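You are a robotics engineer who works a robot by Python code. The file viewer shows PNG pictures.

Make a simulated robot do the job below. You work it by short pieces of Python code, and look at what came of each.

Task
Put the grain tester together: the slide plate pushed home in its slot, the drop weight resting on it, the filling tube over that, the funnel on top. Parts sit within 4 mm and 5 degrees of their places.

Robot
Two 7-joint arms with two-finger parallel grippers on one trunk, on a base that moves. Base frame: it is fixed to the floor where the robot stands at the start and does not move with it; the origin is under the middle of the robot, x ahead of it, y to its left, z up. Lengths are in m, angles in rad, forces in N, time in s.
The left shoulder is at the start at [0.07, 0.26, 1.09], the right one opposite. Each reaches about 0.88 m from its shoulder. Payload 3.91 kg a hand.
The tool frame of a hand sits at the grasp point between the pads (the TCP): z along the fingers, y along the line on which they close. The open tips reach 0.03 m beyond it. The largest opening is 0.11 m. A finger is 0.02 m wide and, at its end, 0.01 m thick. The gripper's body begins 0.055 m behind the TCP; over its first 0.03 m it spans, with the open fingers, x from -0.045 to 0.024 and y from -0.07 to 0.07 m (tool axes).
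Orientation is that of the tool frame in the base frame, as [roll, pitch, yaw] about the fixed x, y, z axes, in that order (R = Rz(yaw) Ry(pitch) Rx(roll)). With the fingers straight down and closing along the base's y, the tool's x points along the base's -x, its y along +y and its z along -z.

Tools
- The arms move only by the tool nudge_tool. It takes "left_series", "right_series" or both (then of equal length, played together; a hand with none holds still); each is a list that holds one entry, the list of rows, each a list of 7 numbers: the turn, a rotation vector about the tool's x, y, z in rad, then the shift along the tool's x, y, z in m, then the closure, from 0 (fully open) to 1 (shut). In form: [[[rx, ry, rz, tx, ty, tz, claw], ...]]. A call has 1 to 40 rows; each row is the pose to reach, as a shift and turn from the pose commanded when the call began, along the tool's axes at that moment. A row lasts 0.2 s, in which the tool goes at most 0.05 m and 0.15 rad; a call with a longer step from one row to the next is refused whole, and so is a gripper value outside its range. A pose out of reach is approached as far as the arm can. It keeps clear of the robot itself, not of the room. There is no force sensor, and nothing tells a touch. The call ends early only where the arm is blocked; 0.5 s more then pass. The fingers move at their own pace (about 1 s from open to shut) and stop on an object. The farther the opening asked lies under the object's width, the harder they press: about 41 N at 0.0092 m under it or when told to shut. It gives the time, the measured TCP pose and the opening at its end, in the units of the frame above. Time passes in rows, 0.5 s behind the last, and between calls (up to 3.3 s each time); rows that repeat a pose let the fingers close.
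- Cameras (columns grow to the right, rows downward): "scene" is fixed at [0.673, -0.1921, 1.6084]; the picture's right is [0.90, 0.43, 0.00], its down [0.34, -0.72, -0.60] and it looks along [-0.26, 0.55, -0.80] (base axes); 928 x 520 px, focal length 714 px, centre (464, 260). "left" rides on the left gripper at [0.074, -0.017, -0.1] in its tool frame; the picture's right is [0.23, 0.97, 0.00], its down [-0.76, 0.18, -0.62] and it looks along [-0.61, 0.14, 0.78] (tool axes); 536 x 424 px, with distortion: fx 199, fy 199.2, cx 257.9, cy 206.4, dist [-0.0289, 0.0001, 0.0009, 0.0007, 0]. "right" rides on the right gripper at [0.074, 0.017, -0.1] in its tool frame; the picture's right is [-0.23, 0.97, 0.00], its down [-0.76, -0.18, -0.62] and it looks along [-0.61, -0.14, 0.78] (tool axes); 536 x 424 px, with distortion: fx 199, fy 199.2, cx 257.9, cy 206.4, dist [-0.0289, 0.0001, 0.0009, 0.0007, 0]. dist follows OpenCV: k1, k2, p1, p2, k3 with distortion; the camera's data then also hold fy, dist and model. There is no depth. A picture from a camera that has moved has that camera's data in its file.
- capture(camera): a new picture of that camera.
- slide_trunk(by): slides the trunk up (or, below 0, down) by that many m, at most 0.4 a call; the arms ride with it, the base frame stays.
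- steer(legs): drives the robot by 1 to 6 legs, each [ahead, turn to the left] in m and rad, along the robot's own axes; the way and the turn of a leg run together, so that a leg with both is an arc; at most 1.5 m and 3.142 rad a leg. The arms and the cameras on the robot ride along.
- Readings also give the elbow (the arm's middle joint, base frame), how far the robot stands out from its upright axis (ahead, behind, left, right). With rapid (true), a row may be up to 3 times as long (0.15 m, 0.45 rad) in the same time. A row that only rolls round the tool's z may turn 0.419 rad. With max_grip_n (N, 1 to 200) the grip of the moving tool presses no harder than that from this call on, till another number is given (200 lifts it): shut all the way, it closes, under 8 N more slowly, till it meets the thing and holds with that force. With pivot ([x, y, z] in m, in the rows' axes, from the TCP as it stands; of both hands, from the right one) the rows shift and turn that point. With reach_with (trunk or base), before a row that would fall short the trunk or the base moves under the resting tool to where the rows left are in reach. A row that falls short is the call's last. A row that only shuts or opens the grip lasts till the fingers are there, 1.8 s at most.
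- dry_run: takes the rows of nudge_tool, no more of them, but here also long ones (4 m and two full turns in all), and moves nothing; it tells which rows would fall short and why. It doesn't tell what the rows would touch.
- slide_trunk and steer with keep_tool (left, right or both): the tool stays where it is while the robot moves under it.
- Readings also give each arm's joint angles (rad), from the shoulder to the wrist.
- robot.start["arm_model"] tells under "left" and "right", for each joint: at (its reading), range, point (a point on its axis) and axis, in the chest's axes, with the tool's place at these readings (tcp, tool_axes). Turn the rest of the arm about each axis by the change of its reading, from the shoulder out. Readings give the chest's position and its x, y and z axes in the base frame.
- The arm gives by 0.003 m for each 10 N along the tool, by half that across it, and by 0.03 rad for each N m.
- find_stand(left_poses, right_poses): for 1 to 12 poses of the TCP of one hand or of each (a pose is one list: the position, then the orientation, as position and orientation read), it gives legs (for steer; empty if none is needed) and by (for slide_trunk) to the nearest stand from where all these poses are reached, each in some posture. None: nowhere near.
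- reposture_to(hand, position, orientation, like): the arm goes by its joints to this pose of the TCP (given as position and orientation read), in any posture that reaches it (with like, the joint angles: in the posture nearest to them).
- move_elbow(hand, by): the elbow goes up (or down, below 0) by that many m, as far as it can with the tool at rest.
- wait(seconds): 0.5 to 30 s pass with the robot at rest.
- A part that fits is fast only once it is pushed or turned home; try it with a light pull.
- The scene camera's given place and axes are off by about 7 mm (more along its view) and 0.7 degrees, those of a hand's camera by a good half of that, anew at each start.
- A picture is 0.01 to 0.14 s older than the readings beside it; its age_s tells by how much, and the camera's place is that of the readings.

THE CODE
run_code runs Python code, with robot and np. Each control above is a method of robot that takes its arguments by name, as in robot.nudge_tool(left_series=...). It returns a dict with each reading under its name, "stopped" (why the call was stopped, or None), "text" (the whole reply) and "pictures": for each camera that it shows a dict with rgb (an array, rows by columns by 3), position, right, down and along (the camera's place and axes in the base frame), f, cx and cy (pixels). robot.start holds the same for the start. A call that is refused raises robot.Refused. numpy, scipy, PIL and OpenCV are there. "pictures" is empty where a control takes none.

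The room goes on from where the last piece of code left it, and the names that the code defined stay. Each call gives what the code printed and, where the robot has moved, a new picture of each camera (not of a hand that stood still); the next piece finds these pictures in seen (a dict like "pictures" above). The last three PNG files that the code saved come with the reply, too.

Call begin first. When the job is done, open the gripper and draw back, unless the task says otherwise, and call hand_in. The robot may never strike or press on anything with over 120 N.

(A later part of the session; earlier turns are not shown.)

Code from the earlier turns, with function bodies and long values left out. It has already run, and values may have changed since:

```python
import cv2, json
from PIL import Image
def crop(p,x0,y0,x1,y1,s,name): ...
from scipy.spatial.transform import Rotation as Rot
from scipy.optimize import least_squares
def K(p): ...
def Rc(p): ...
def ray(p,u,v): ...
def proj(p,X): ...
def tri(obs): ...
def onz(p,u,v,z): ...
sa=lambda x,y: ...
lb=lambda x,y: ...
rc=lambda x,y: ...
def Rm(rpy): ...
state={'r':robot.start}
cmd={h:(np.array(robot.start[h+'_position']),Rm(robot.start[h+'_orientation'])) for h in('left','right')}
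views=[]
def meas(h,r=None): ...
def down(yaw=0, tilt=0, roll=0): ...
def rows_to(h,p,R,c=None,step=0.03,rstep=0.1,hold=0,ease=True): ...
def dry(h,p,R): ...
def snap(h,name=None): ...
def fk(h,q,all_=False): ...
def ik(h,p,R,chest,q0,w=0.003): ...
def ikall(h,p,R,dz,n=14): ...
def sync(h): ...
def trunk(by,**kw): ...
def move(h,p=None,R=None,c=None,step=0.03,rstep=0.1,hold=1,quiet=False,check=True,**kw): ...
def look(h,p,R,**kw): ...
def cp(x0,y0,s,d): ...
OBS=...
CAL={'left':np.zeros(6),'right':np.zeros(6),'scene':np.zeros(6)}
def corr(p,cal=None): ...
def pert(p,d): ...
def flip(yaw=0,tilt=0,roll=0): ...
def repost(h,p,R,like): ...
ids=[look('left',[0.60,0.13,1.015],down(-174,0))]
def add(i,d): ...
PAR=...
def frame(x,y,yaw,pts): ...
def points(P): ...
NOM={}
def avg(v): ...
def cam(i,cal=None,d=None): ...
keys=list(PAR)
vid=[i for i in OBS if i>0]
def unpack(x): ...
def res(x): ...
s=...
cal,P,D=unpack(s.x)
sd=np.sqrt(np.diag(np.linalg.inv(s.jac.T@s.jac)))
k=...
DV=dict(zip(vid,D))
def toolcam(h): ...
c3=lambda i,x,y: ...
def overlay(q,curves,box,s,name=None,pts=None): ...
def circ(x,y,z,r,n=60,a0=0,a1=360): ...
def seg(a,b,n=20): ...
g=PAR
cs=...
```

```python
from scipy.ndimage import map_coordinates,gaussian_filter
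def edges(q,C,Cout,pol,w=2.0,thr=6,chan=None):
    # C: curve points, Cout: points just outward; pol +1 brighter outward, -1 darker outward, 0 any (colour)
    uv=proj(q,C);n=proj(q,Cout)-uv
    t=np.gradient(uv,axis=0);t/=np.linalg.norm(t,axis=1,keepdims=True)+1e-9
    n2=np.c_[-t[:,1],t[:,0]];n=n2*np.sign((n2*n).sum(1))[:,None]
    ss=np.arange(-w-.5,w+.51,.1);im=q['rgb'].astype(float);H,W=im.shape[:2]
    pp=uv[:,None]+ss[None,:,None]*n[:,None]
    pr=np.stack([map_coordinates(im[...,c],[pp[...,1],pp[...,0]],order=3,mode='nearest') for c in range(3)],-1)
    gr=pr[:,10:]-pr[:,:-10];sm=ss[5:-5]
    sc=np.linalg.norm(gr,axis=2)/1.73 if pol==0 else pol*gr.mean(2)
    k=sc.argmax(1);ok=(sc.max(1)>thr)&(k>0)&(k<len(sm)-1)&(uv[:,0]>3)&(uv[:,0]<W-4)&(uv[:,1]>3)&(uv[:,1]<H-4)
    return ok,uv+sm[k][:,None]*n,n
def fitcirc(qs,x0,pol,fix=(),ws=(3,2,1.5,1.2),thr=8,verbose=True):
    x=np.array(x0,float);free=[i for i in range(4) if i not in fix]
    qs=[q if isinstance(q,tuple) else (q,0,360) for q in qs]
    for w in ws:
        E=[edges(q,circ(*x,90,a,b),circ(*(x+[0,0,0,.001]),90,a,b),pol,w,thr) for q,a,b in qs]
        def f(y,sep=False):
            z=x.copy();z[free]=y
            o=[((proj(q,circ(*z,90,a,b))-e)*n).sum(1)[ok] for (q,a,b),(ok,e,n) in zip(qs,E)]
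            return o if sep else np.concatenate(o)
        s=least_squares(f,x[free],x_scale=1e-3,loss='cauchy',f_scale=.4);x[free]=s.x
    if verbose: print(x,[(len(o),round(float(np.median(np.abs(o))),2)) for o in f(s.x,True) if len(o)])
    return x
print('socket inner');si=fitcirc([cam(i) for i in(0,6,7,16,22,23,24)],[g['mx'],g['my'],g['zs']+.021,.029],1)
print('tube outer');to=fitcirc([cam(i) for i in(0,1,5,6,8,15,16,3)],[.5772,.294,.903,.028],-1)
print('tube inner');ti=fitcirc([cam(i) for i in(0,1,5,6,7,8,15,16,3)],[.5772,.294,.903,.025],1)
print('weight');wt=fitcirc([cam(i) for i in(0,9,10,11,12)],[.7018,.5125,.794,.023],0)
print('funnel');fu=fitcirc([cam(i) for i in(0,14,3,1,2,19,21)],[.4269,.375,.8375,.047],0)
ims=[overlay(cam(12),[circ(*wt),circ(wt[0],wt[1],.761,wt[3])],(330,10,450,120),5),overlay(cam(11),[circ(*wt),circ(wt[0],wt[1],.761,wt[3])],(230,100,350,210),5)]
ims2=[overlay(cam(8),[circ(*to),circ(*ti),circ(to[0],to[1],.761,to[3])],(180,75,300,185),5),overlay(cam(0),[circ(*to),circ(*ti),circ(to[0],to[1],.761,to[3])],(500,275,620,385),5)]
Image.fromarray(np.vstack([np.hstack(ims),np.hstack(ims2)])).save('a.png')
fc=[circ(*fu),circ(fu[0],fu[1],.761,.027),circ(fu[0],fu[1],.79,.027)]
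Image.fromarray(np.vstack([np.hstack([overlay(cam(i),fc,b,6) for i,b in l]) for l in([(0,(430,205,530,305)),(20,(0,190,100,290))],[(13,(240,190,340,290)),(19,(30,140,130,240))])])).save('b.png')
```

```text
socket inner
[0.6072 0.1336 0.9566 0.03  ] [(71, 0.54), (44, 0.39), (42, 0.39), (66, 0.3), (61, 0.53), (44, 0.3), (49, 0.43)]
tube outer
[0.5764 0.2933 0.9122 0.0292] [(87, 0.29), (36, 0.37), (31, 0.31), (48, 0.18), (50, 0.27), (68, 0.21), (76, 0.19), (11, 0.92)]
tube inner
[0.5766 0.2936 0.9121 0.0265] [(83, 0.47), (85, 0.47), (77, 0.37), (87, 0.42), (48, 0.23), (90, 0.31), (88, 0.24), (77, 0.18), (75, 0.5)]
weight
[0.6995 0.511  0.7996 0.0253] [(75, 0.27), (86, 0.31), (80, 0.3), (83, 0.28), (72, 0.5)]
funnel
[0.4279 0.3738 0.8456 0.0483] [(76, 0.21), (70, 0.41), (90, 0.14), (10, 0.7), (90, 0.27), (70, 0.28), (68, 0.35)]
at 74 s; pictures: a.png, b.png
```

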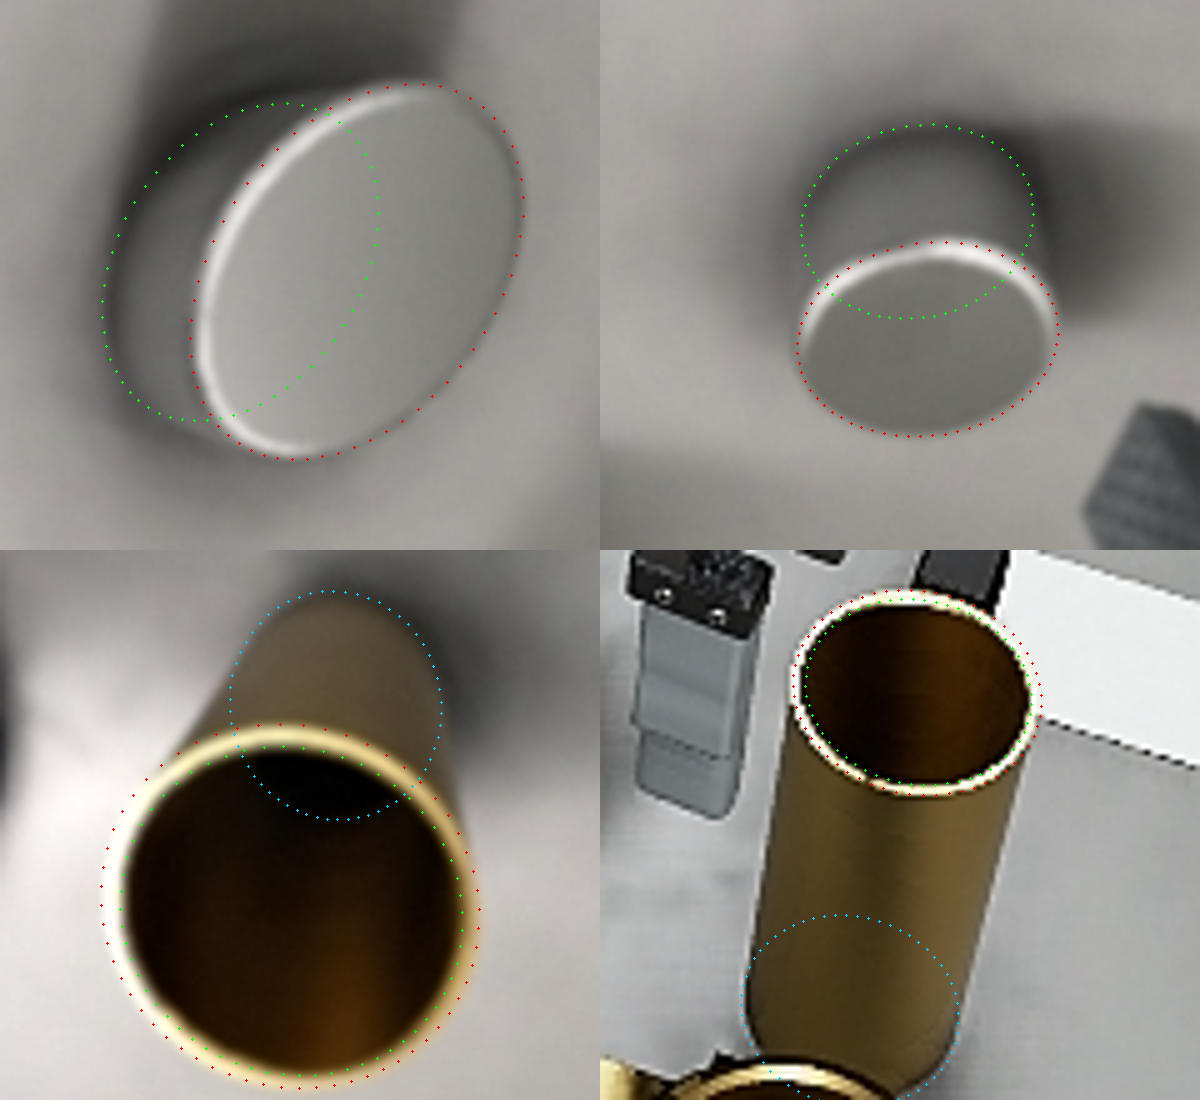

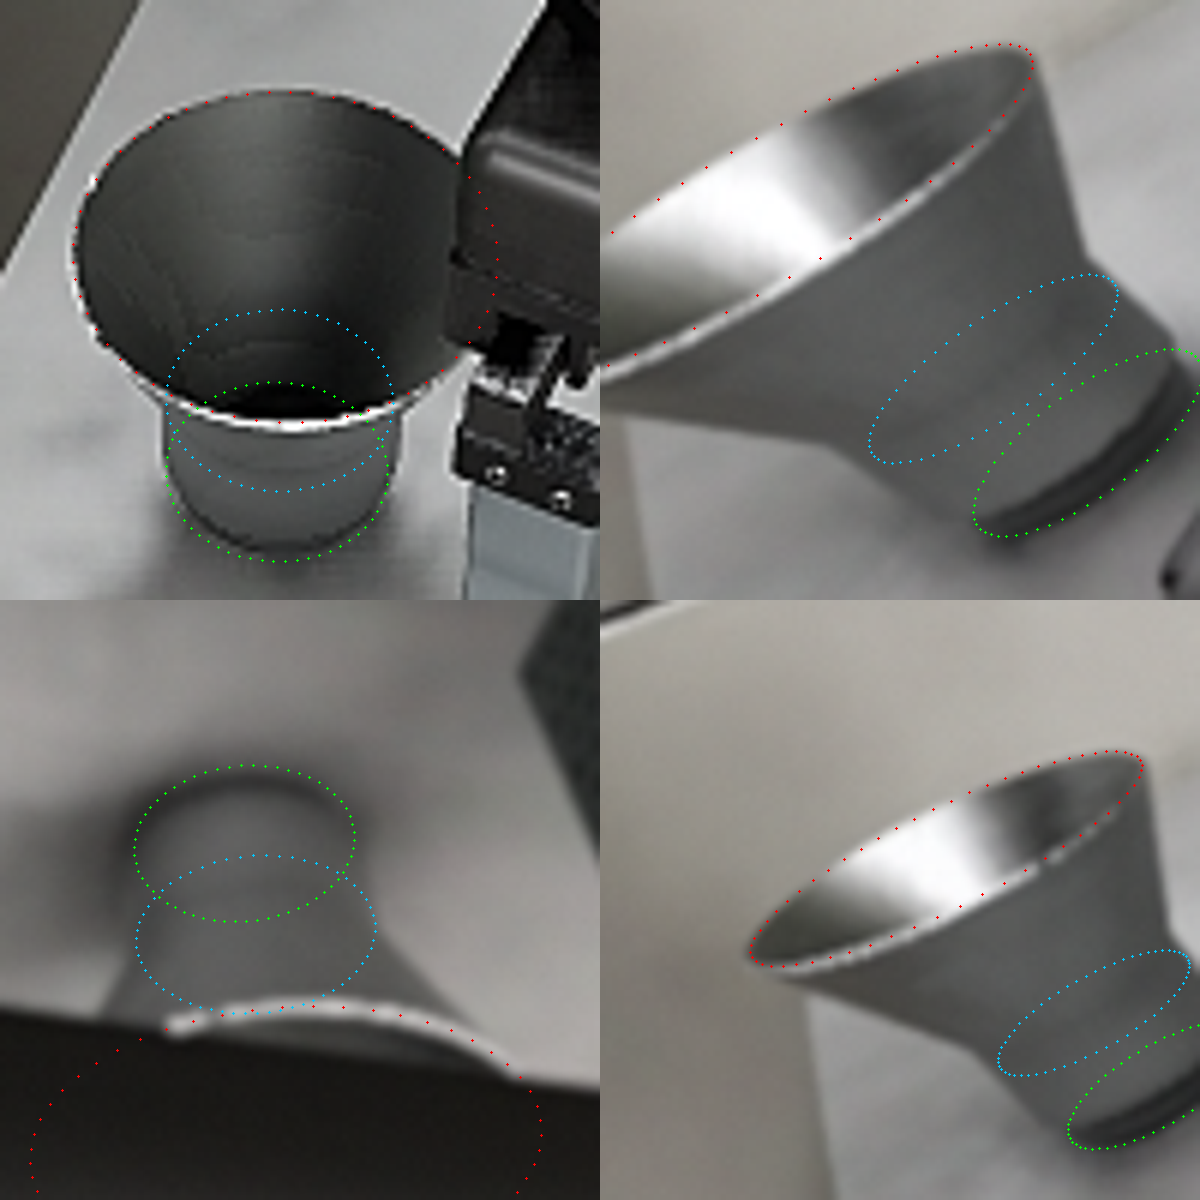

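```python
cmd['left']=(cmd['left'][0]+np.array([-0.00095,-0.0014,-0.0006]),cmd['left'][1])
py=np.degrees(PAR['pyaw'])
move('left',[0.58,0.25,1.03],down(-110,0))
move('left',[0.5542,0.4297,0.99],down(py-180,0),c=0.45)
i=look('left',[0.5542,0.4297,0.83],down(py-180,0))
pt=points(PAR)
def poly(l,n=15): return np.vstack([seg(a,b,n) for a,b in zip(l,l[1:]+l[:1])])
overlay(cam(i),[poly([pt[k] for k in 'ACDEFB'])],(130,0,400,260),4,'a.png');
```

```text
left at [0.5795 0.2517 1.0294] err mm [-0.5  1.7 -0.6] rot err deg [-0.22 -0.26  0.07] open 0.11 q [2.318, 0.339, -2.327, 1.487, -1.173, 0.726, 0.679]
left at [0.5536 0.4301 0.9895] err mm [-0.6  0.4 -0.5] rot err deg [-0.27  0.09 -0.12] open 0.0602 q [2.334, 0.654, -2.485, 1.485, -1.234, 0.616, -0.829]
left at [0.5546 0.4293 0.8293] err mm [ 0.4 -0.4 -0.7] rot err deg [-0.17  0.22 -0.06] open 0.0602 q [1.937, 0.785, -2.251, 1.52, -1.166, 0.281, -0.785]
view 25
at 85 s; pictures: scene, left, a.png
```

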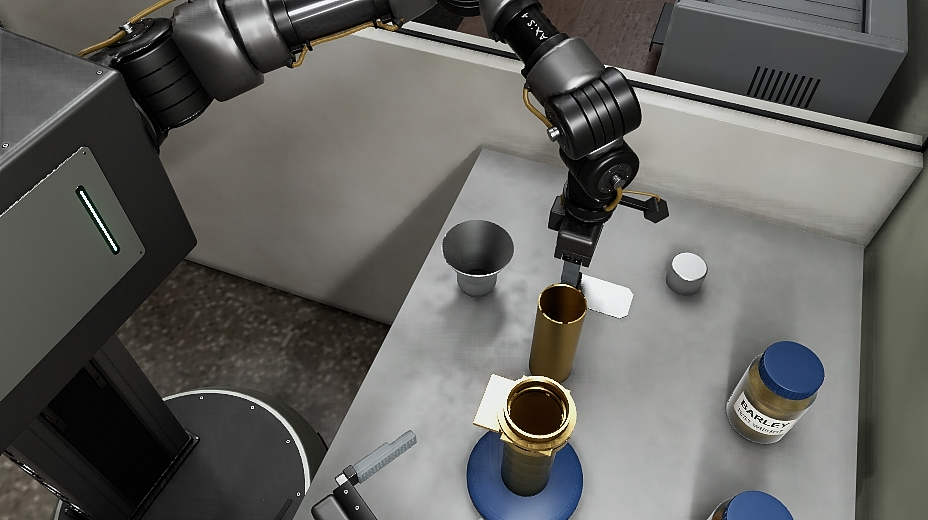

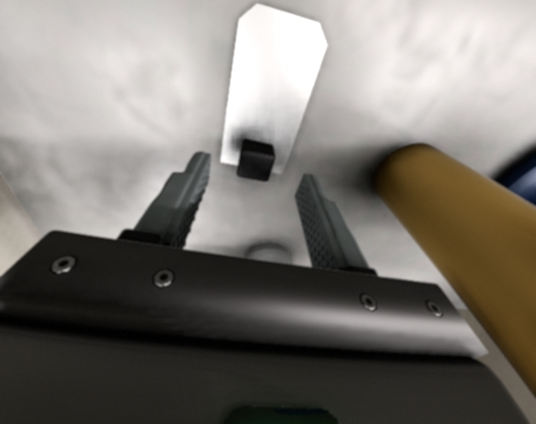

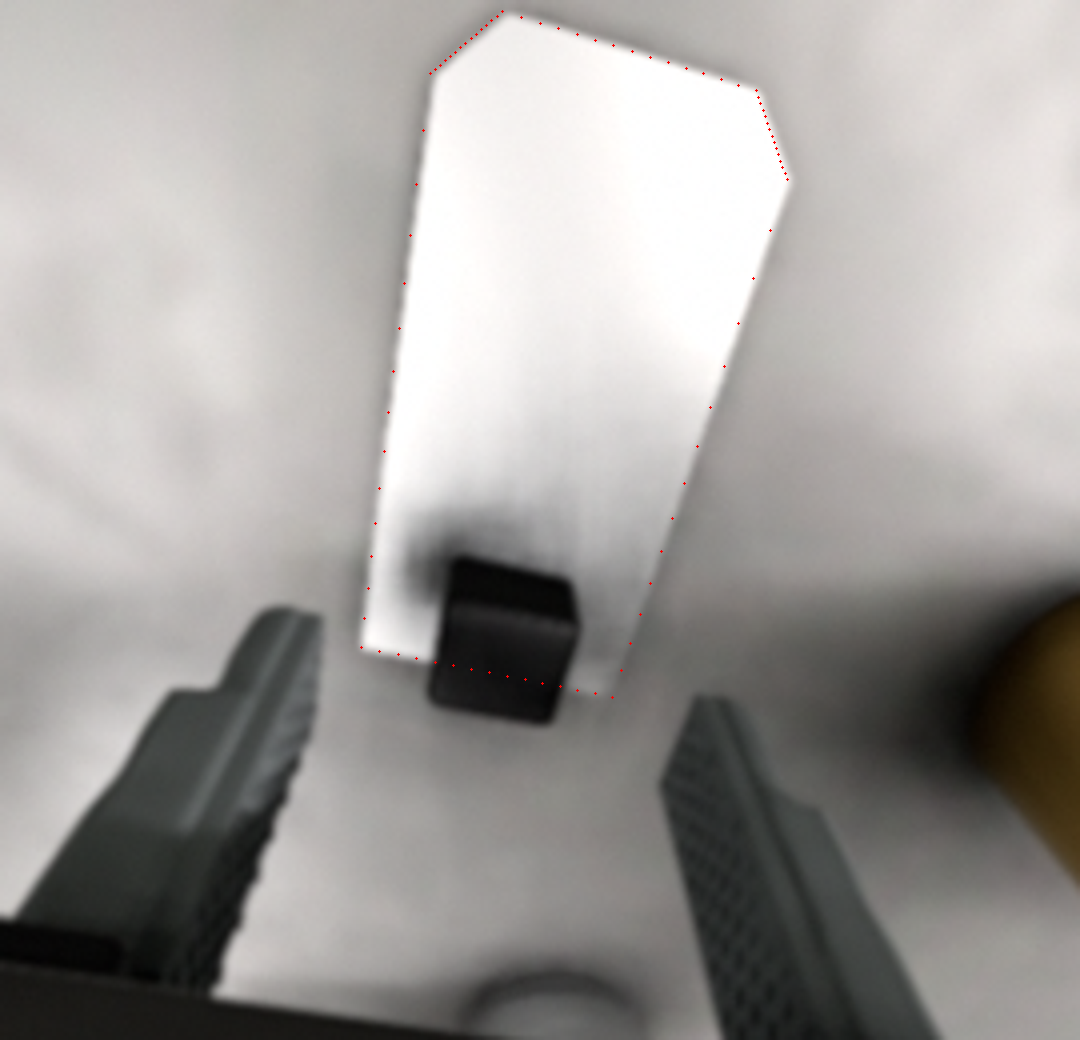

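```python
i0=look('left',[0.5530,0.4296,0.7965],None,step=0.01)
r=move('left',c=1.0,hold=8,max_grip_n=40)
state['r']=robot.wait(seconds=0.6);i1=snap('left');print(i0,i1)
Image.fromarray(np.hstack([overlay(cam(i),[poly([pt[k] for k in 'ACDEFB'])],(170,0,370,260),3) for i in(i0,i1)])).save('a.png')
```

```text
left at [0.5548 0.4287 0.7962] err mm [ 1.8 -0.9 -0.3] rot err deg [-0.17  0.22 -0.06] open 0.0602 q [1.843, 0.796, -2.196, 1.497, -1.155, 0.223, -0.801]
view 26
left at [0.555  0.429  0.7962] err mm [ 2.  -0.6 -0.3] rot err deg [-0.28  0.21 -0.06] open 0.0251 q [1.843, 0.796, -2.196, 1.496, -1.155, 0.225, -0.801]
26 27
at 90 s; pictures: scene, left, a.png
```

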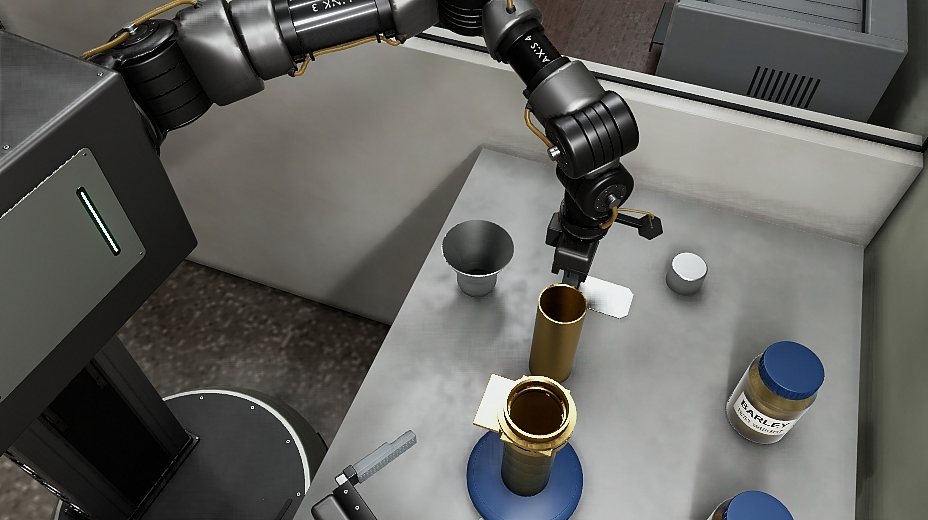

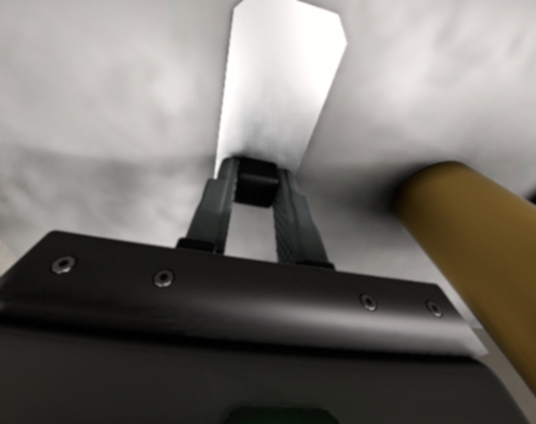

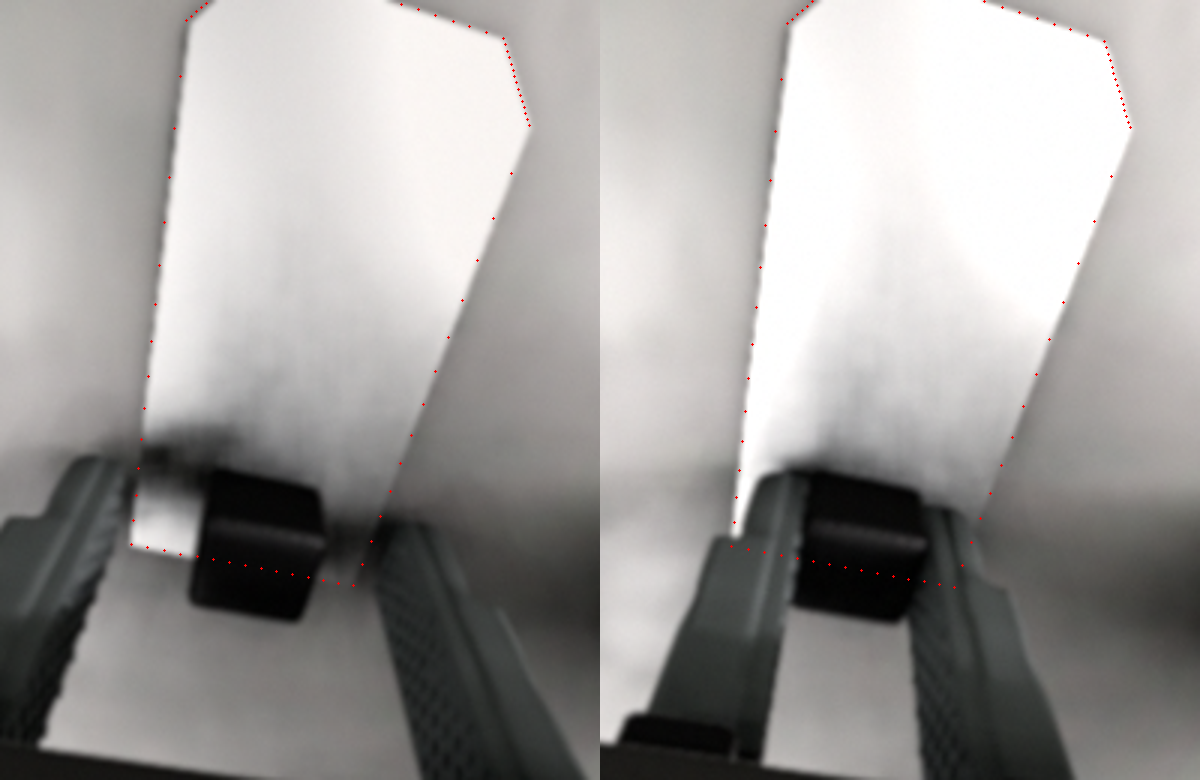

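```python
move('left',[0.5530,0.4296,0.82],step=0.008)
move('left',[0.5530,0.4296,1.01],step=0.025)
ia=snap('left')
my=np.degrees(PAR['myaw'])
def mf(x,y,z): return frame(PAR['mx'],PAR['my'],PAR['myaw'],[x,y,z])[0]
move('left',mf(-0.14,0,1.01),down(my-180,0),step=0.025)
il=look('left',mf(-0.138,0,0.981),None,step=0.01); ir=snap('right')
crop(views[il],170,0,400,260,4,'a.png');crop(views[ir],60,0,360,160,4,'b.png')
```

```text
left at [0.5527 0.4298 0.8204] err mm [-0.3  0.2  0.4] rot err deg [-0.27  0.09 -0.06] open 0.0251 q [1.89, 0.801, -2.187, 1.51, -1.201, 0.248, -0.803]
left at [0.5539 0.4295 1.0095] err mm [ 0.9 -0.1 -0.5] rot err deg [-0.28  0.21 -0.06] open 0.0 q [2.323, 0.668, -2.389, 1.442, -1.36, 0.604, -0.892]
left at [0.4666 0.1207 1.0091] err mm [-0.6  0.5 -0.9] rot err deg [ 0.17 -0.21 -0.21] open 0.0 q [2.283, 0.284, -1.962, 1.922, -1.173, 0.579, 0.147]
left at [0.4693 0.1202 0.9809] err mm [ 0.1 -0.2 -0.1] rot err deg [ 0.16 -0.1  -0.21] open 0.0 q [2.225, 0.286, -1.974, 1.944, -1.154, 0.508, 0.168]
view 29
at 101 s; pictures: scene, left, a.png, b.png
```

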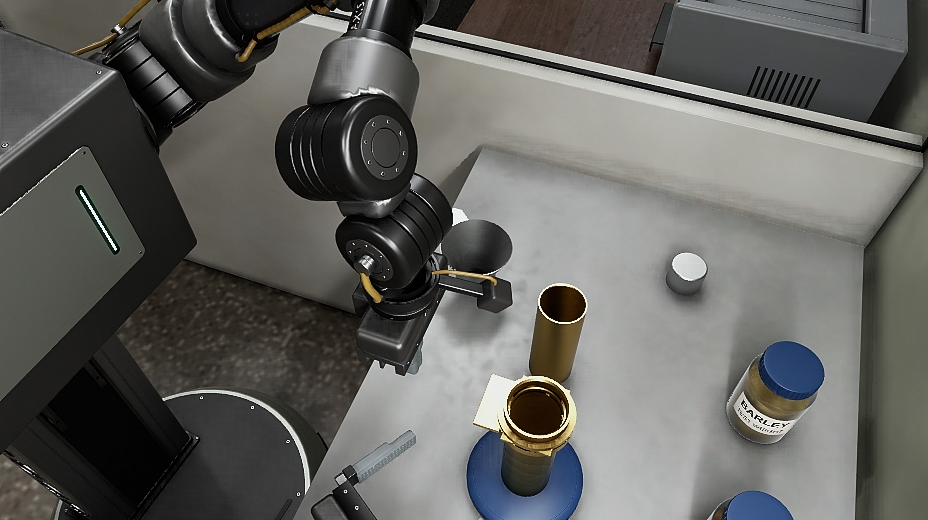

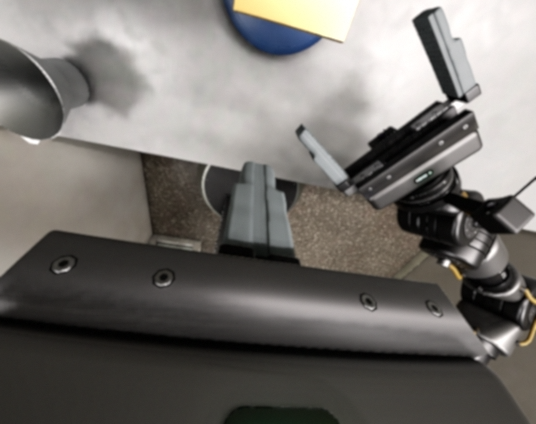

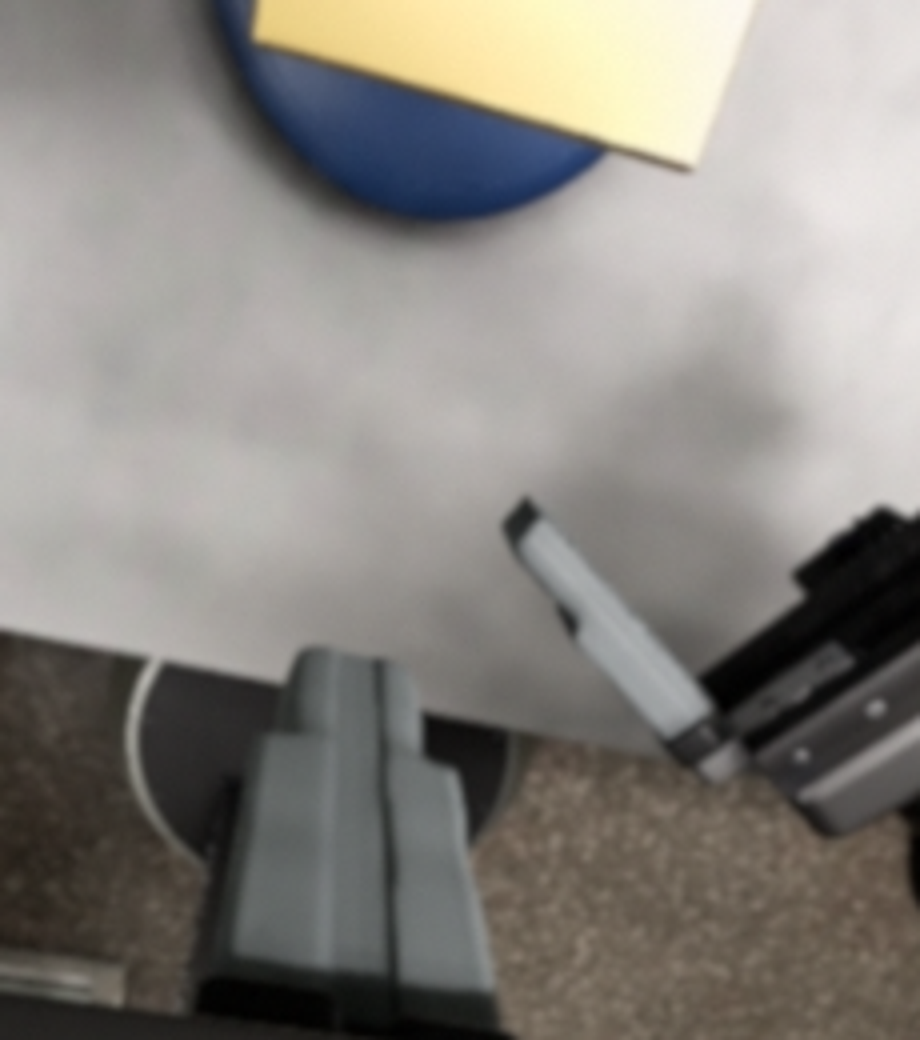

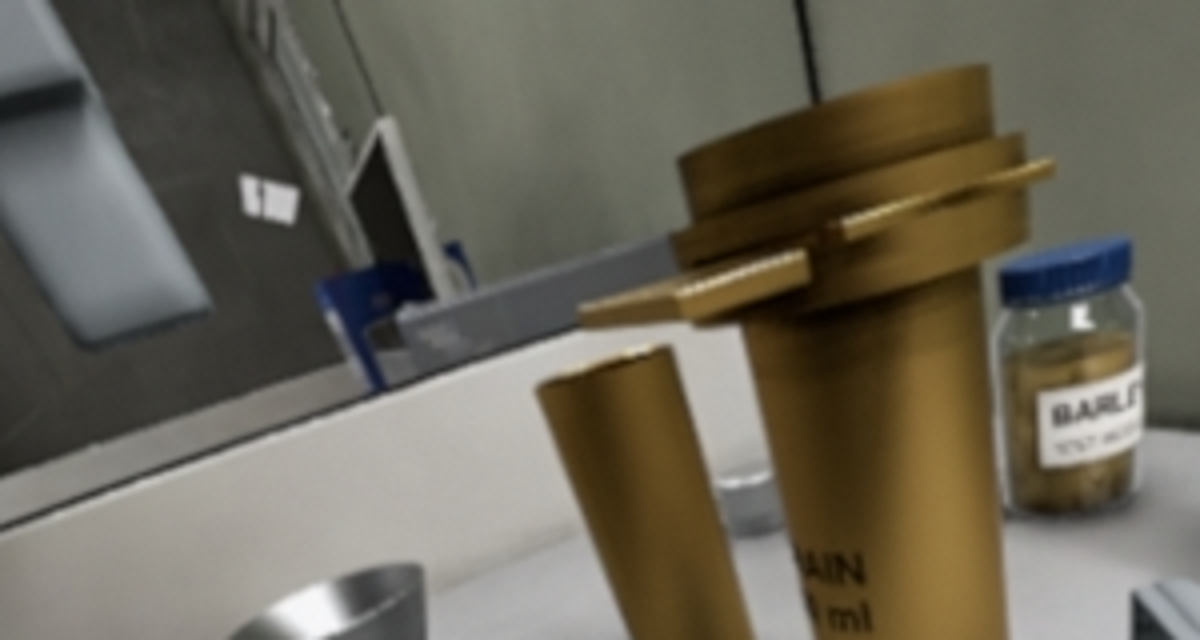

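```python
crop(views[28],0,0,536,300,2,'a.png')
crop(seen['scene'],410,170,560,320,6,'b.png')
crop(seen['left'],0,20,160,180,6,'c.png')
print(state['r']['text'])
```

```text
time_s: 100.7
left_position: [0.4693, 0.1202, 0.9811]
left_orientation: [-3.139, -0.004, 0.1]
left_opening: 0.0
left_joint angles: [2.225, 0.286, -1.972, 1.944, -1.154, 0.508, 0.168]
left_elbow: [0.3731, 0.3373, 1.3071]
right_position: [0.5303, 0.0294, 0.871]
right_orientation: [-1.529, -1.568, -0.484]
right_opening: 0.1101
right_joint angles: [0.897, 0.55, -1.398, 1.902, 0.099, -0.138, -2.171]
right_elbow: [0.3383, -0.4311, 0.8827]
trunk travel left (down, up): [-0.6, 0.34]
robot x, y, heading: [0.0006, 0.003, 0.003]
stands out: [0.602, 0.284, 0.407, 0.5]
chest position: [-0.001, 0.0006, 1.0893]
chest axes: [[1.0, 0.0, -0.0002], [0.0, 1.0, 0.0], [0.0002, 0.0, 1.0]]
at 101 s; pictures: a.png, b.png, c.png
```

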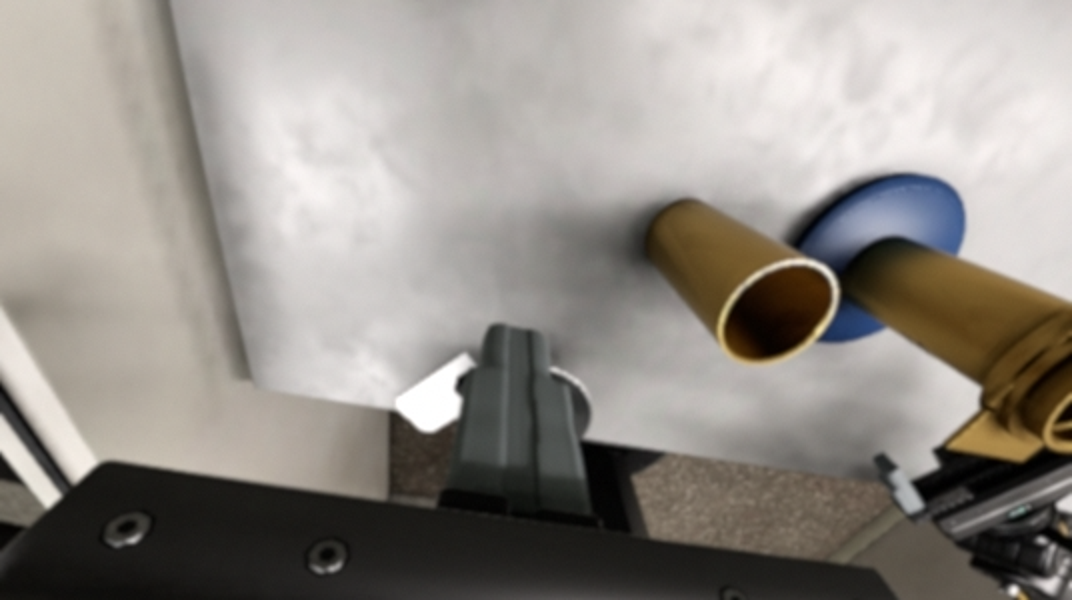

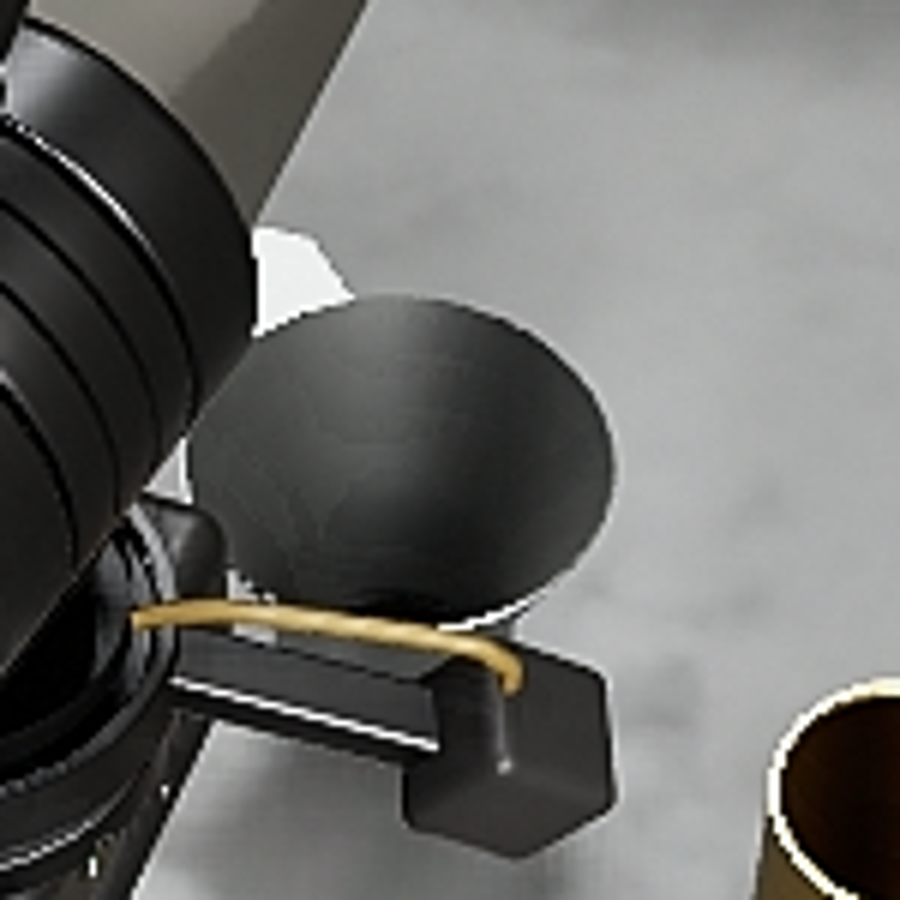

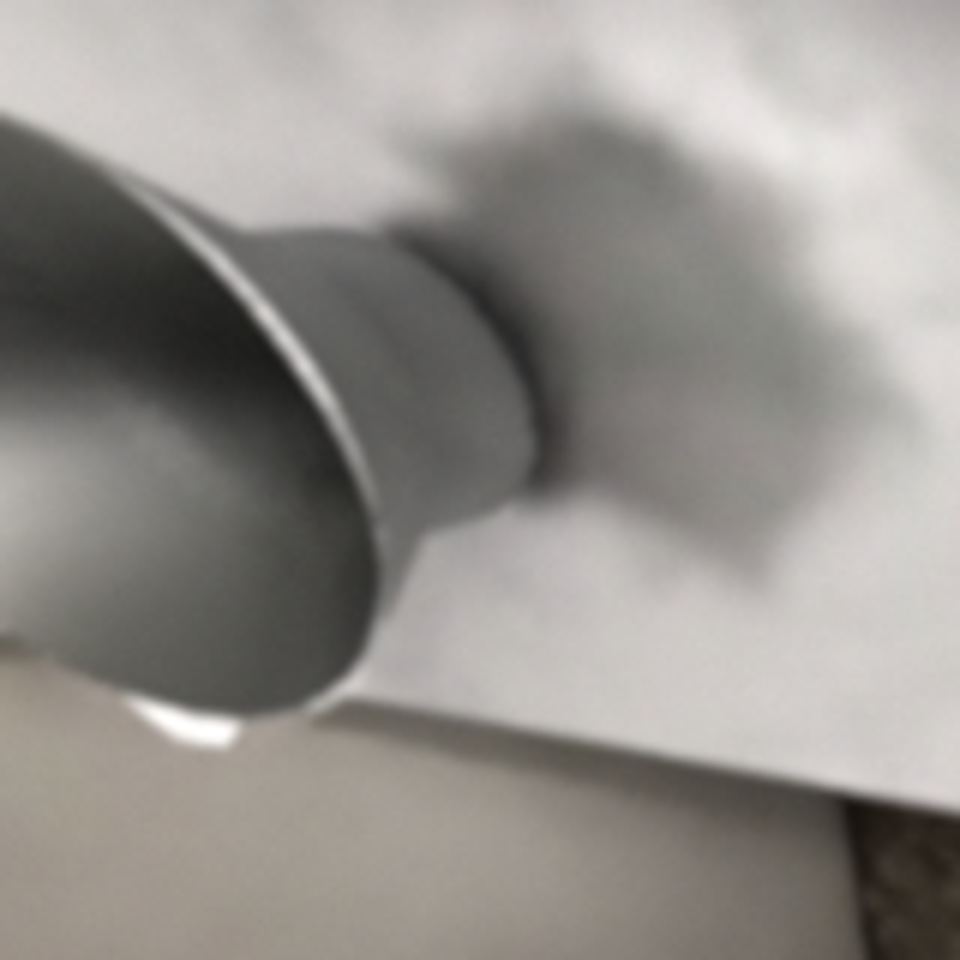

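```python
q=cam(ir);tp,tR=cmd['left']
for x,y in[(82,349),(213,312),(85,80),(0,100)]:
    o,d=ray(q,60+x/4-.5,y/4-.5);o=tR.T@(o-tp);d=tR.T@d
    print([o+d*(yy-o[1])/d[1] for yy in(0.0,0.008)])
move('left',mf(-0.138,0,1.0),c=0.0)
ids=[look('left',[0.44,0.44,0.95],down(-180,0))]
ids.append(look('left',[0.42,0.44,0.93],down(-90,0)))
for i,n in zip(ids,'abc'): crop(views[i],100,0,420,260,4,n+'.png')
```

```text
[array([-0.0112,  0.    ,  0.0277]), array([-0.0102,  0.008 ,  0.0281])]
[array([0.0096, 0.    , 0.0282]), array([0.0097, 0.008 , 0.0286])]
[array([ 0.0097,  0.    , -0.0032]), array([ 0.0099,  0.008 , -0.0014])]
[array([-0.0021,  0.    , -0.0033]), array([-0.0014,  0.008 , -0.0015])]
left at [0.4682 0.121  1.0003] err mm [-1.   0.6  0.3] rot err deg [ 0.06 -0.22 -0.21] open 0.0835 q [2.258, 0.286, -1.957, 1.927, -1.173, 0.553, 0.152]
left at [0.4402 0.4391 0.951 ] err mm [ 0.2 -0.9  1. ] rot err deg [-0.21 -0.06 -0.17] open 0.11 q [2.414, 0.997, -2.347, 1.995, -1.367, 0.372, -0.709]
view 31
left at [0.4213 0.4397 0.9298] err mm [ 1.3 -0.3 -0.2] rot err deg [-0.   -0.03 -0.33] open 0.11 q [2.379, 1.058, -2.307, 2.077, -1.391, 0.316, 0.901]
view 32
at 112 s; pictures: scene, left, a.png, b.png
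```

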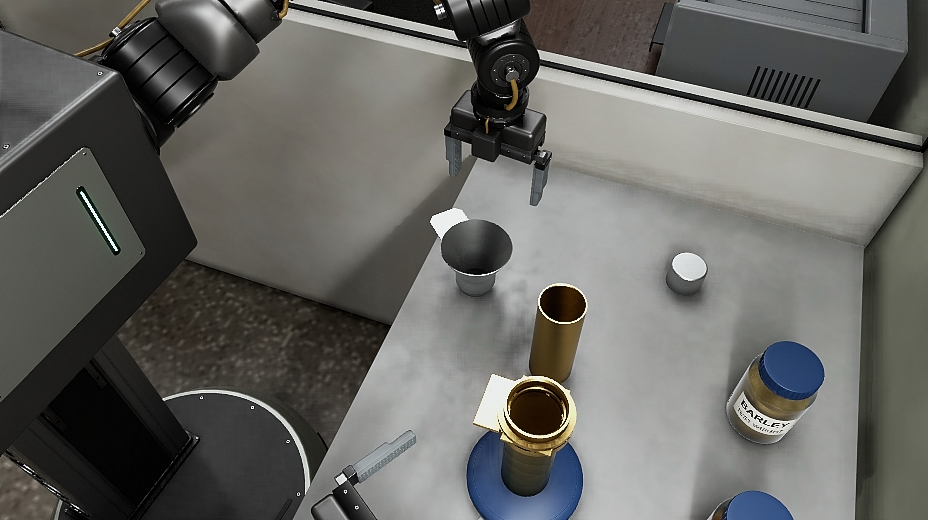

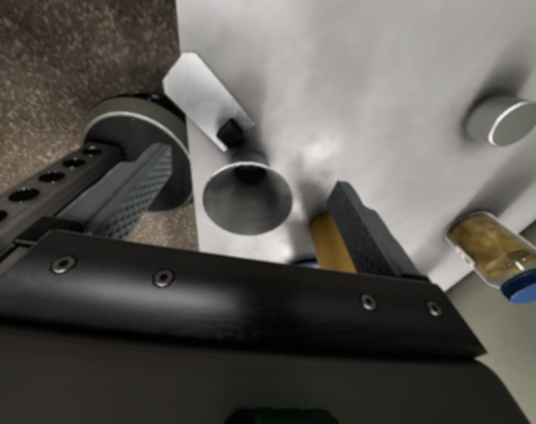

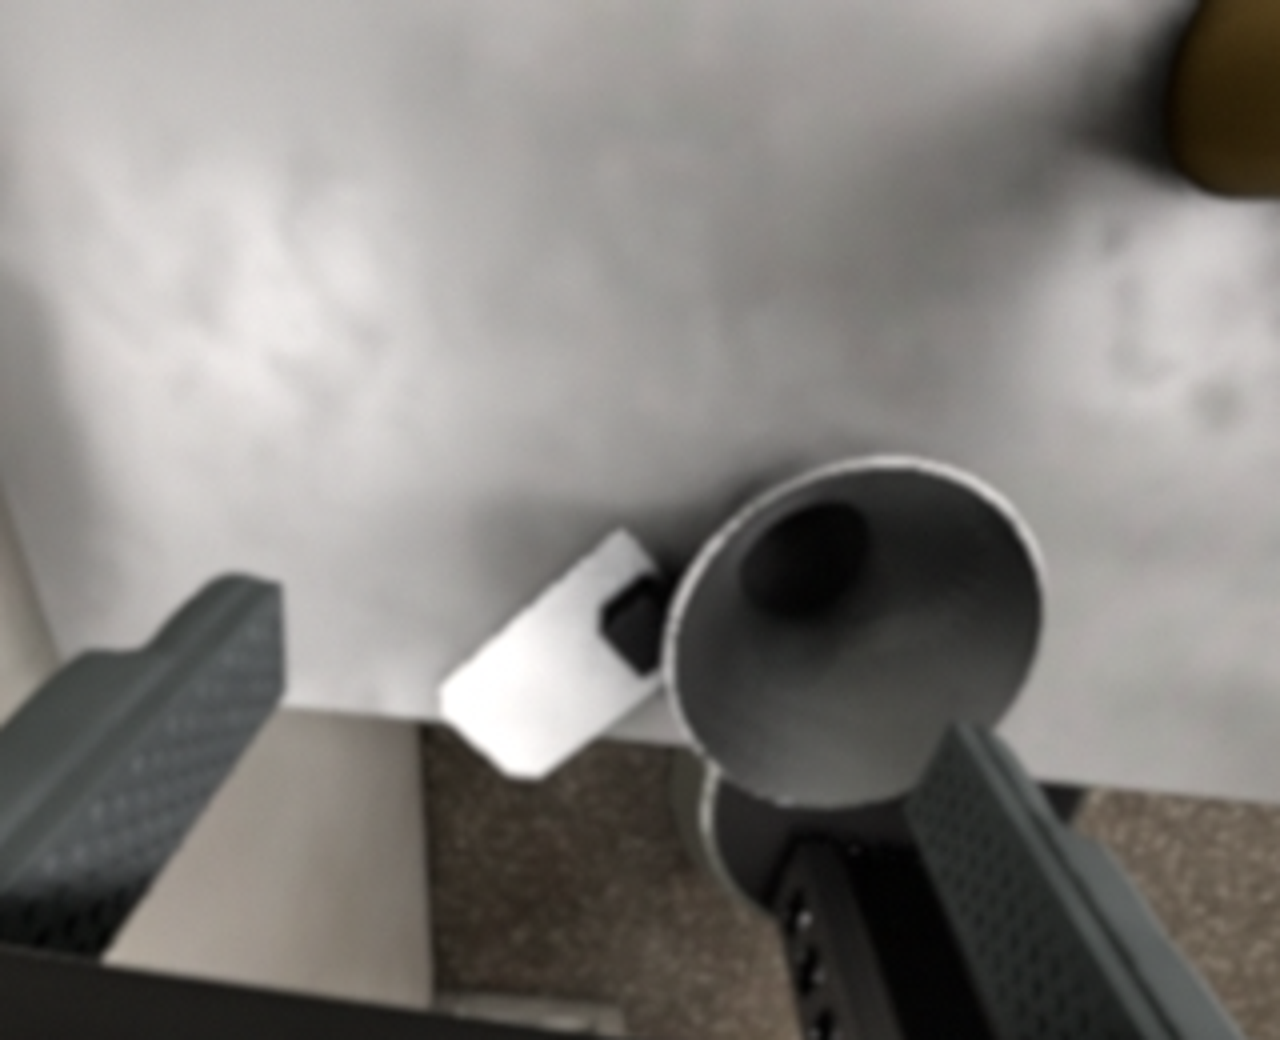

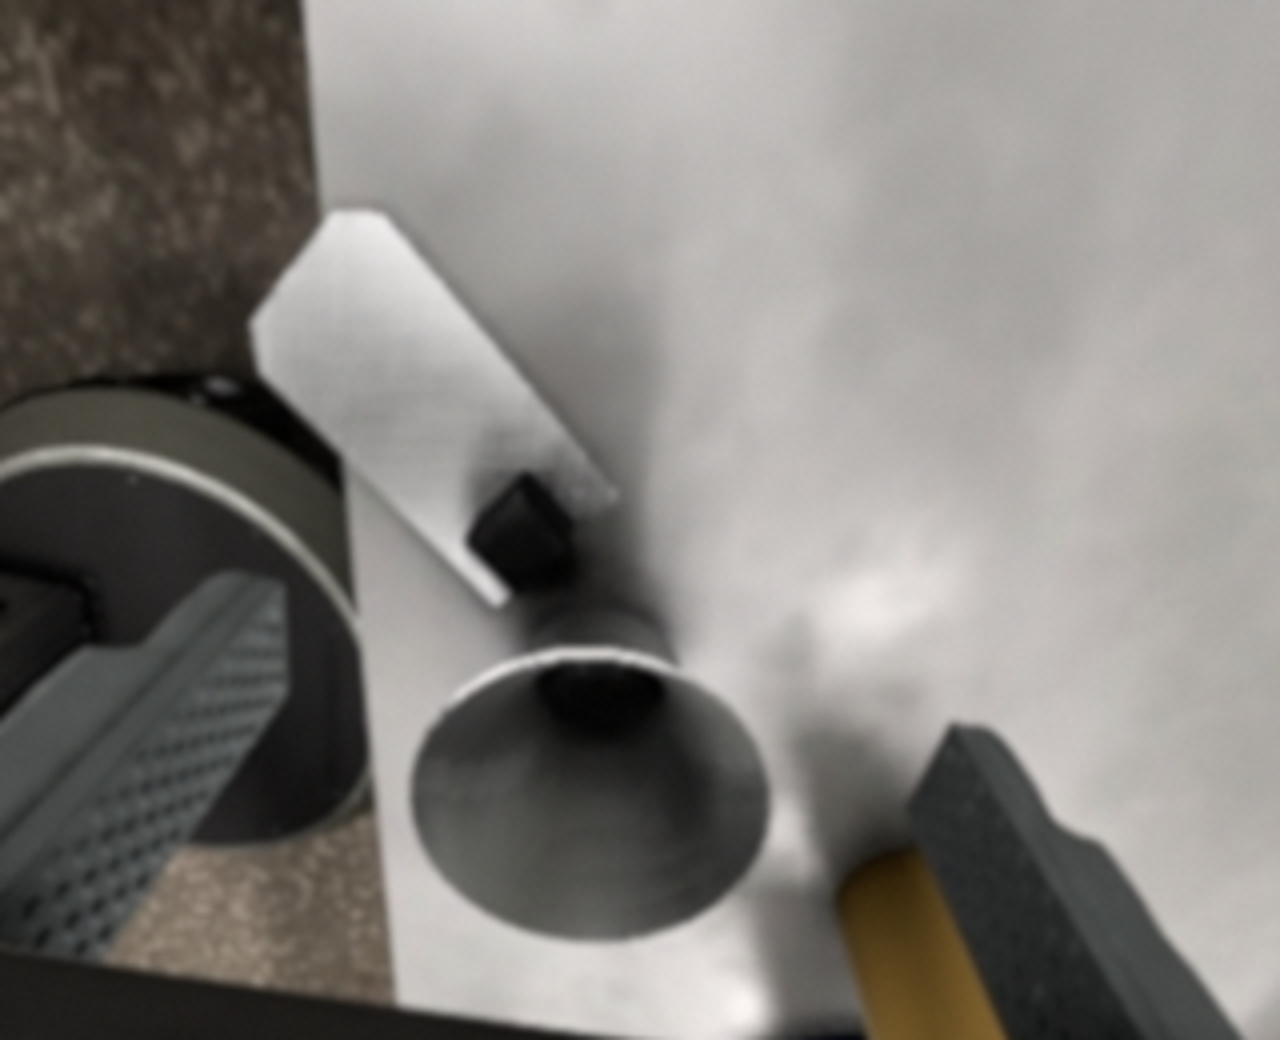

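```python
c4=lambda i,x,y,z:onz(cam(i),100+x/4-.5,y/4-.5,z)
obsP={32:cp(100,0,4,dict(A=(618,495),B=(500,608),C=(383,211),D=(333,211),E=(251,322),F=(258,372))),31:cp(100,0,4,dict(A=(622,528),C=(440,688),D=(441,717),E=(503,777),F=(540,779)))}
def fitplate(obs,x0):
    def f(x):
        P=dict(PAR);P.update(px=x[0],py=x[1],pyaw=x[2],pz=x[3]);pt=points(P)
        return np.concatenate([(proj(cam(i),[pt[n] for n in o])-np.array(list(o.values()))).ravel() for i,o in obs.items()])
    s=least_squares(f,x0,x_scale=1e-3);print(s.x,np.degrees(s.x[2]),np.round(s.fun,1));return s.x
pl2=fitplate(obsP,[.41,.42,2.3,.763])
isn=snap('scene')
fu2=fitcirc([cam(i) for i in(isn,31,32)],[.4265,.3738,.8456,.0483],0)
print('knob',frame(pl2[0],pl2[1],pl2[2],[0.0137,0,.785]))
def box(x0,x1,w,z0,z1,fr):
    c=lambda z:list(frame(*fr,[(x0,-w,z),(x1,-w,z),(x1,w,z),(x0,w,z)]))
    return [poly(c(z0),8),poly(c(z1),8)]
fr=(PAR['px'],PAR['py'],PAR['pyaw'])
Image.fromarray(np.hstack([overlay(cam(i),box(.002,.025,.0125,.7627,.785,fr),b,8) for i,b in((26,(215,140,300,225)),(27,(215,140,300,225)))])).save('a.png')
Image.fromarray(np.hstack([overlay(cam(i),box(.002,.025,.0125,.7627,.785,fr),b,10) for i,b in((10,(215,50,275,110)),(12,(185,90,245,150)))])).save('b.png')
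```

```text
[0.4034 0.414  2.4941 0.7647] 142.9011104317136 [ 0.9  0.2 -1.   0.2 -0.1  0.3  0.2 -0.7 -0.7  0.1 -0.3  0.2 -0.5 -0.1 -0.4 -0.2 -0.2 -0.5  1.7 -0.4 -0.1 -0.4]
[0.4257 0.3729 0.8467 0.0483] [(80, 0.4), (67, 0.17), (85, 0.27)]
knob [[0.3925 0.4223 0.785 ]]
at 112 s; pictures: a.png, b.png
```

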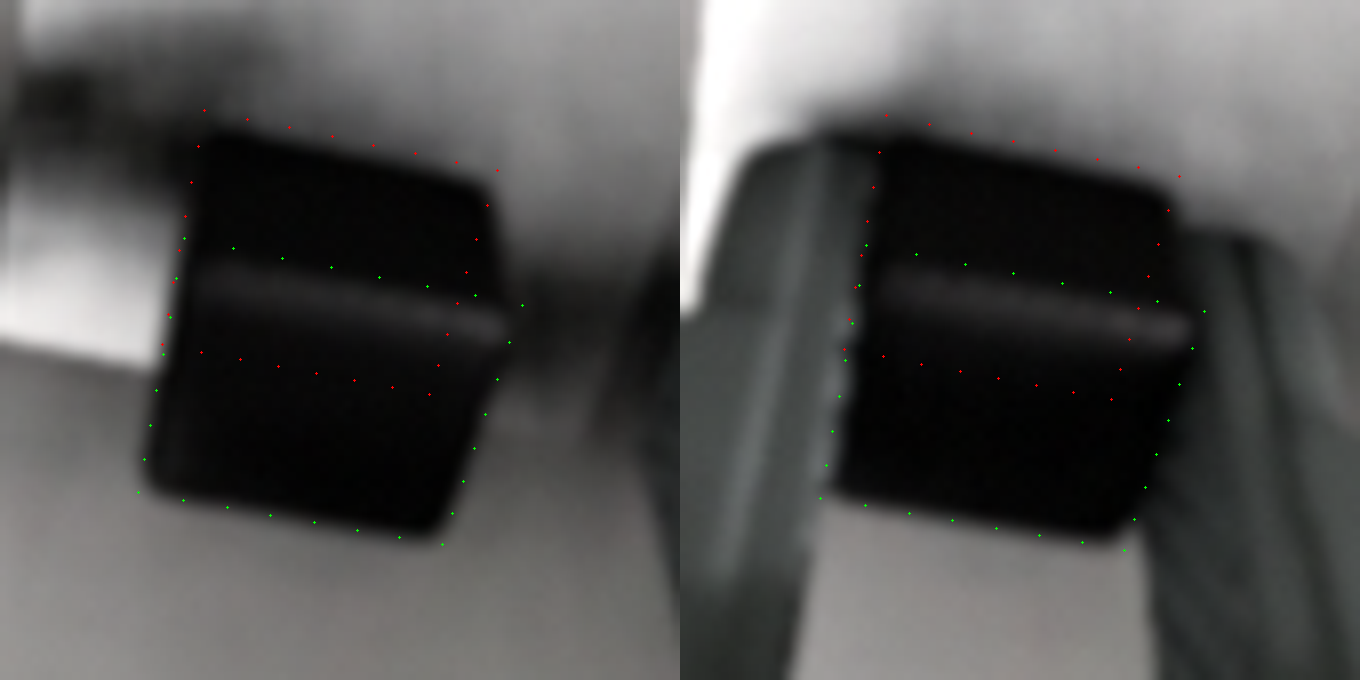

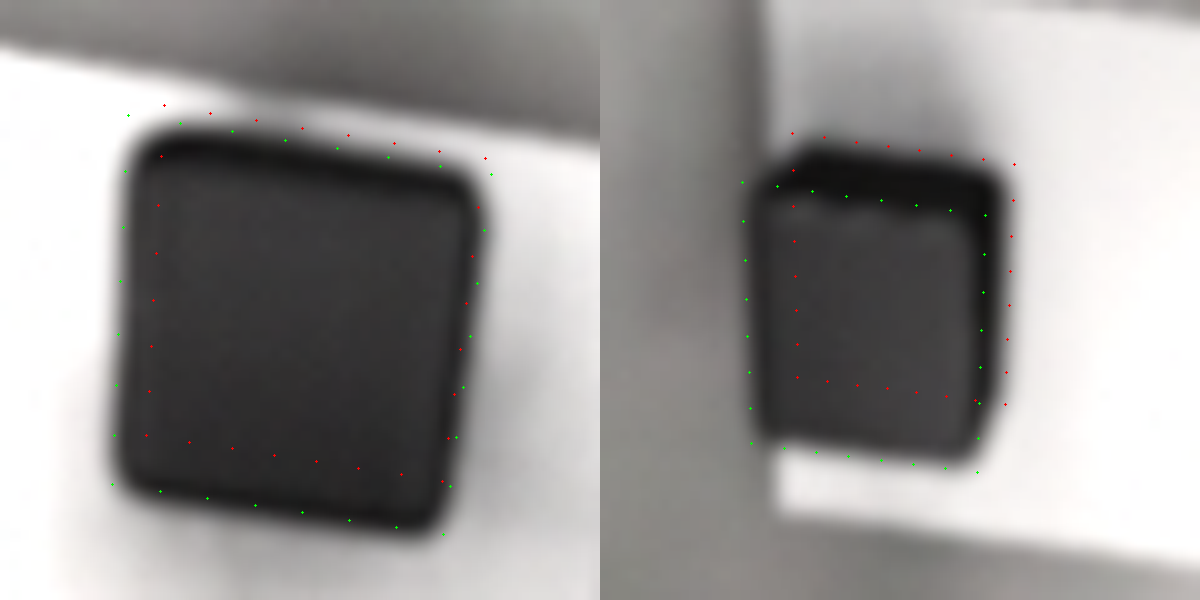

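```python
move('left',[0.4257,0.3729,0.93],down(-174,0))
i=look('left',[0.4257,0.3729,0.89],None,step=0.015)
f3=fitcirc([cam(i)],[.4257,.3729,.8462,.0483],0,fix=(2,))
overlay(cam(i),[circ(*f3)],(100,40,420,280),3,'a.png');
```

```text
left at [0.4252 0.3729 0.929 ] err mm [-0.5  0.  -1. ] rot err deg [ 0.02  0.17 -0.33] open 0.11 q [2.334, 0.908, -2.272, 2.171, -1.269, 0.33, -0.318]
left at [0.426  0.3724 0.8881] err mm [ 0.3 -0.5 -1.9] rot err deg [ 0.14  0.07 -0.21] open 0.11 q [2.229, 0.915, -2.281, 2.175, -1.222, 0.225, -0.309]
view 34
[0.4244 0.3738 0.8462 0.0491] [(89, 0.29)]
at 119 s; pictures: scene, left, a.png
```

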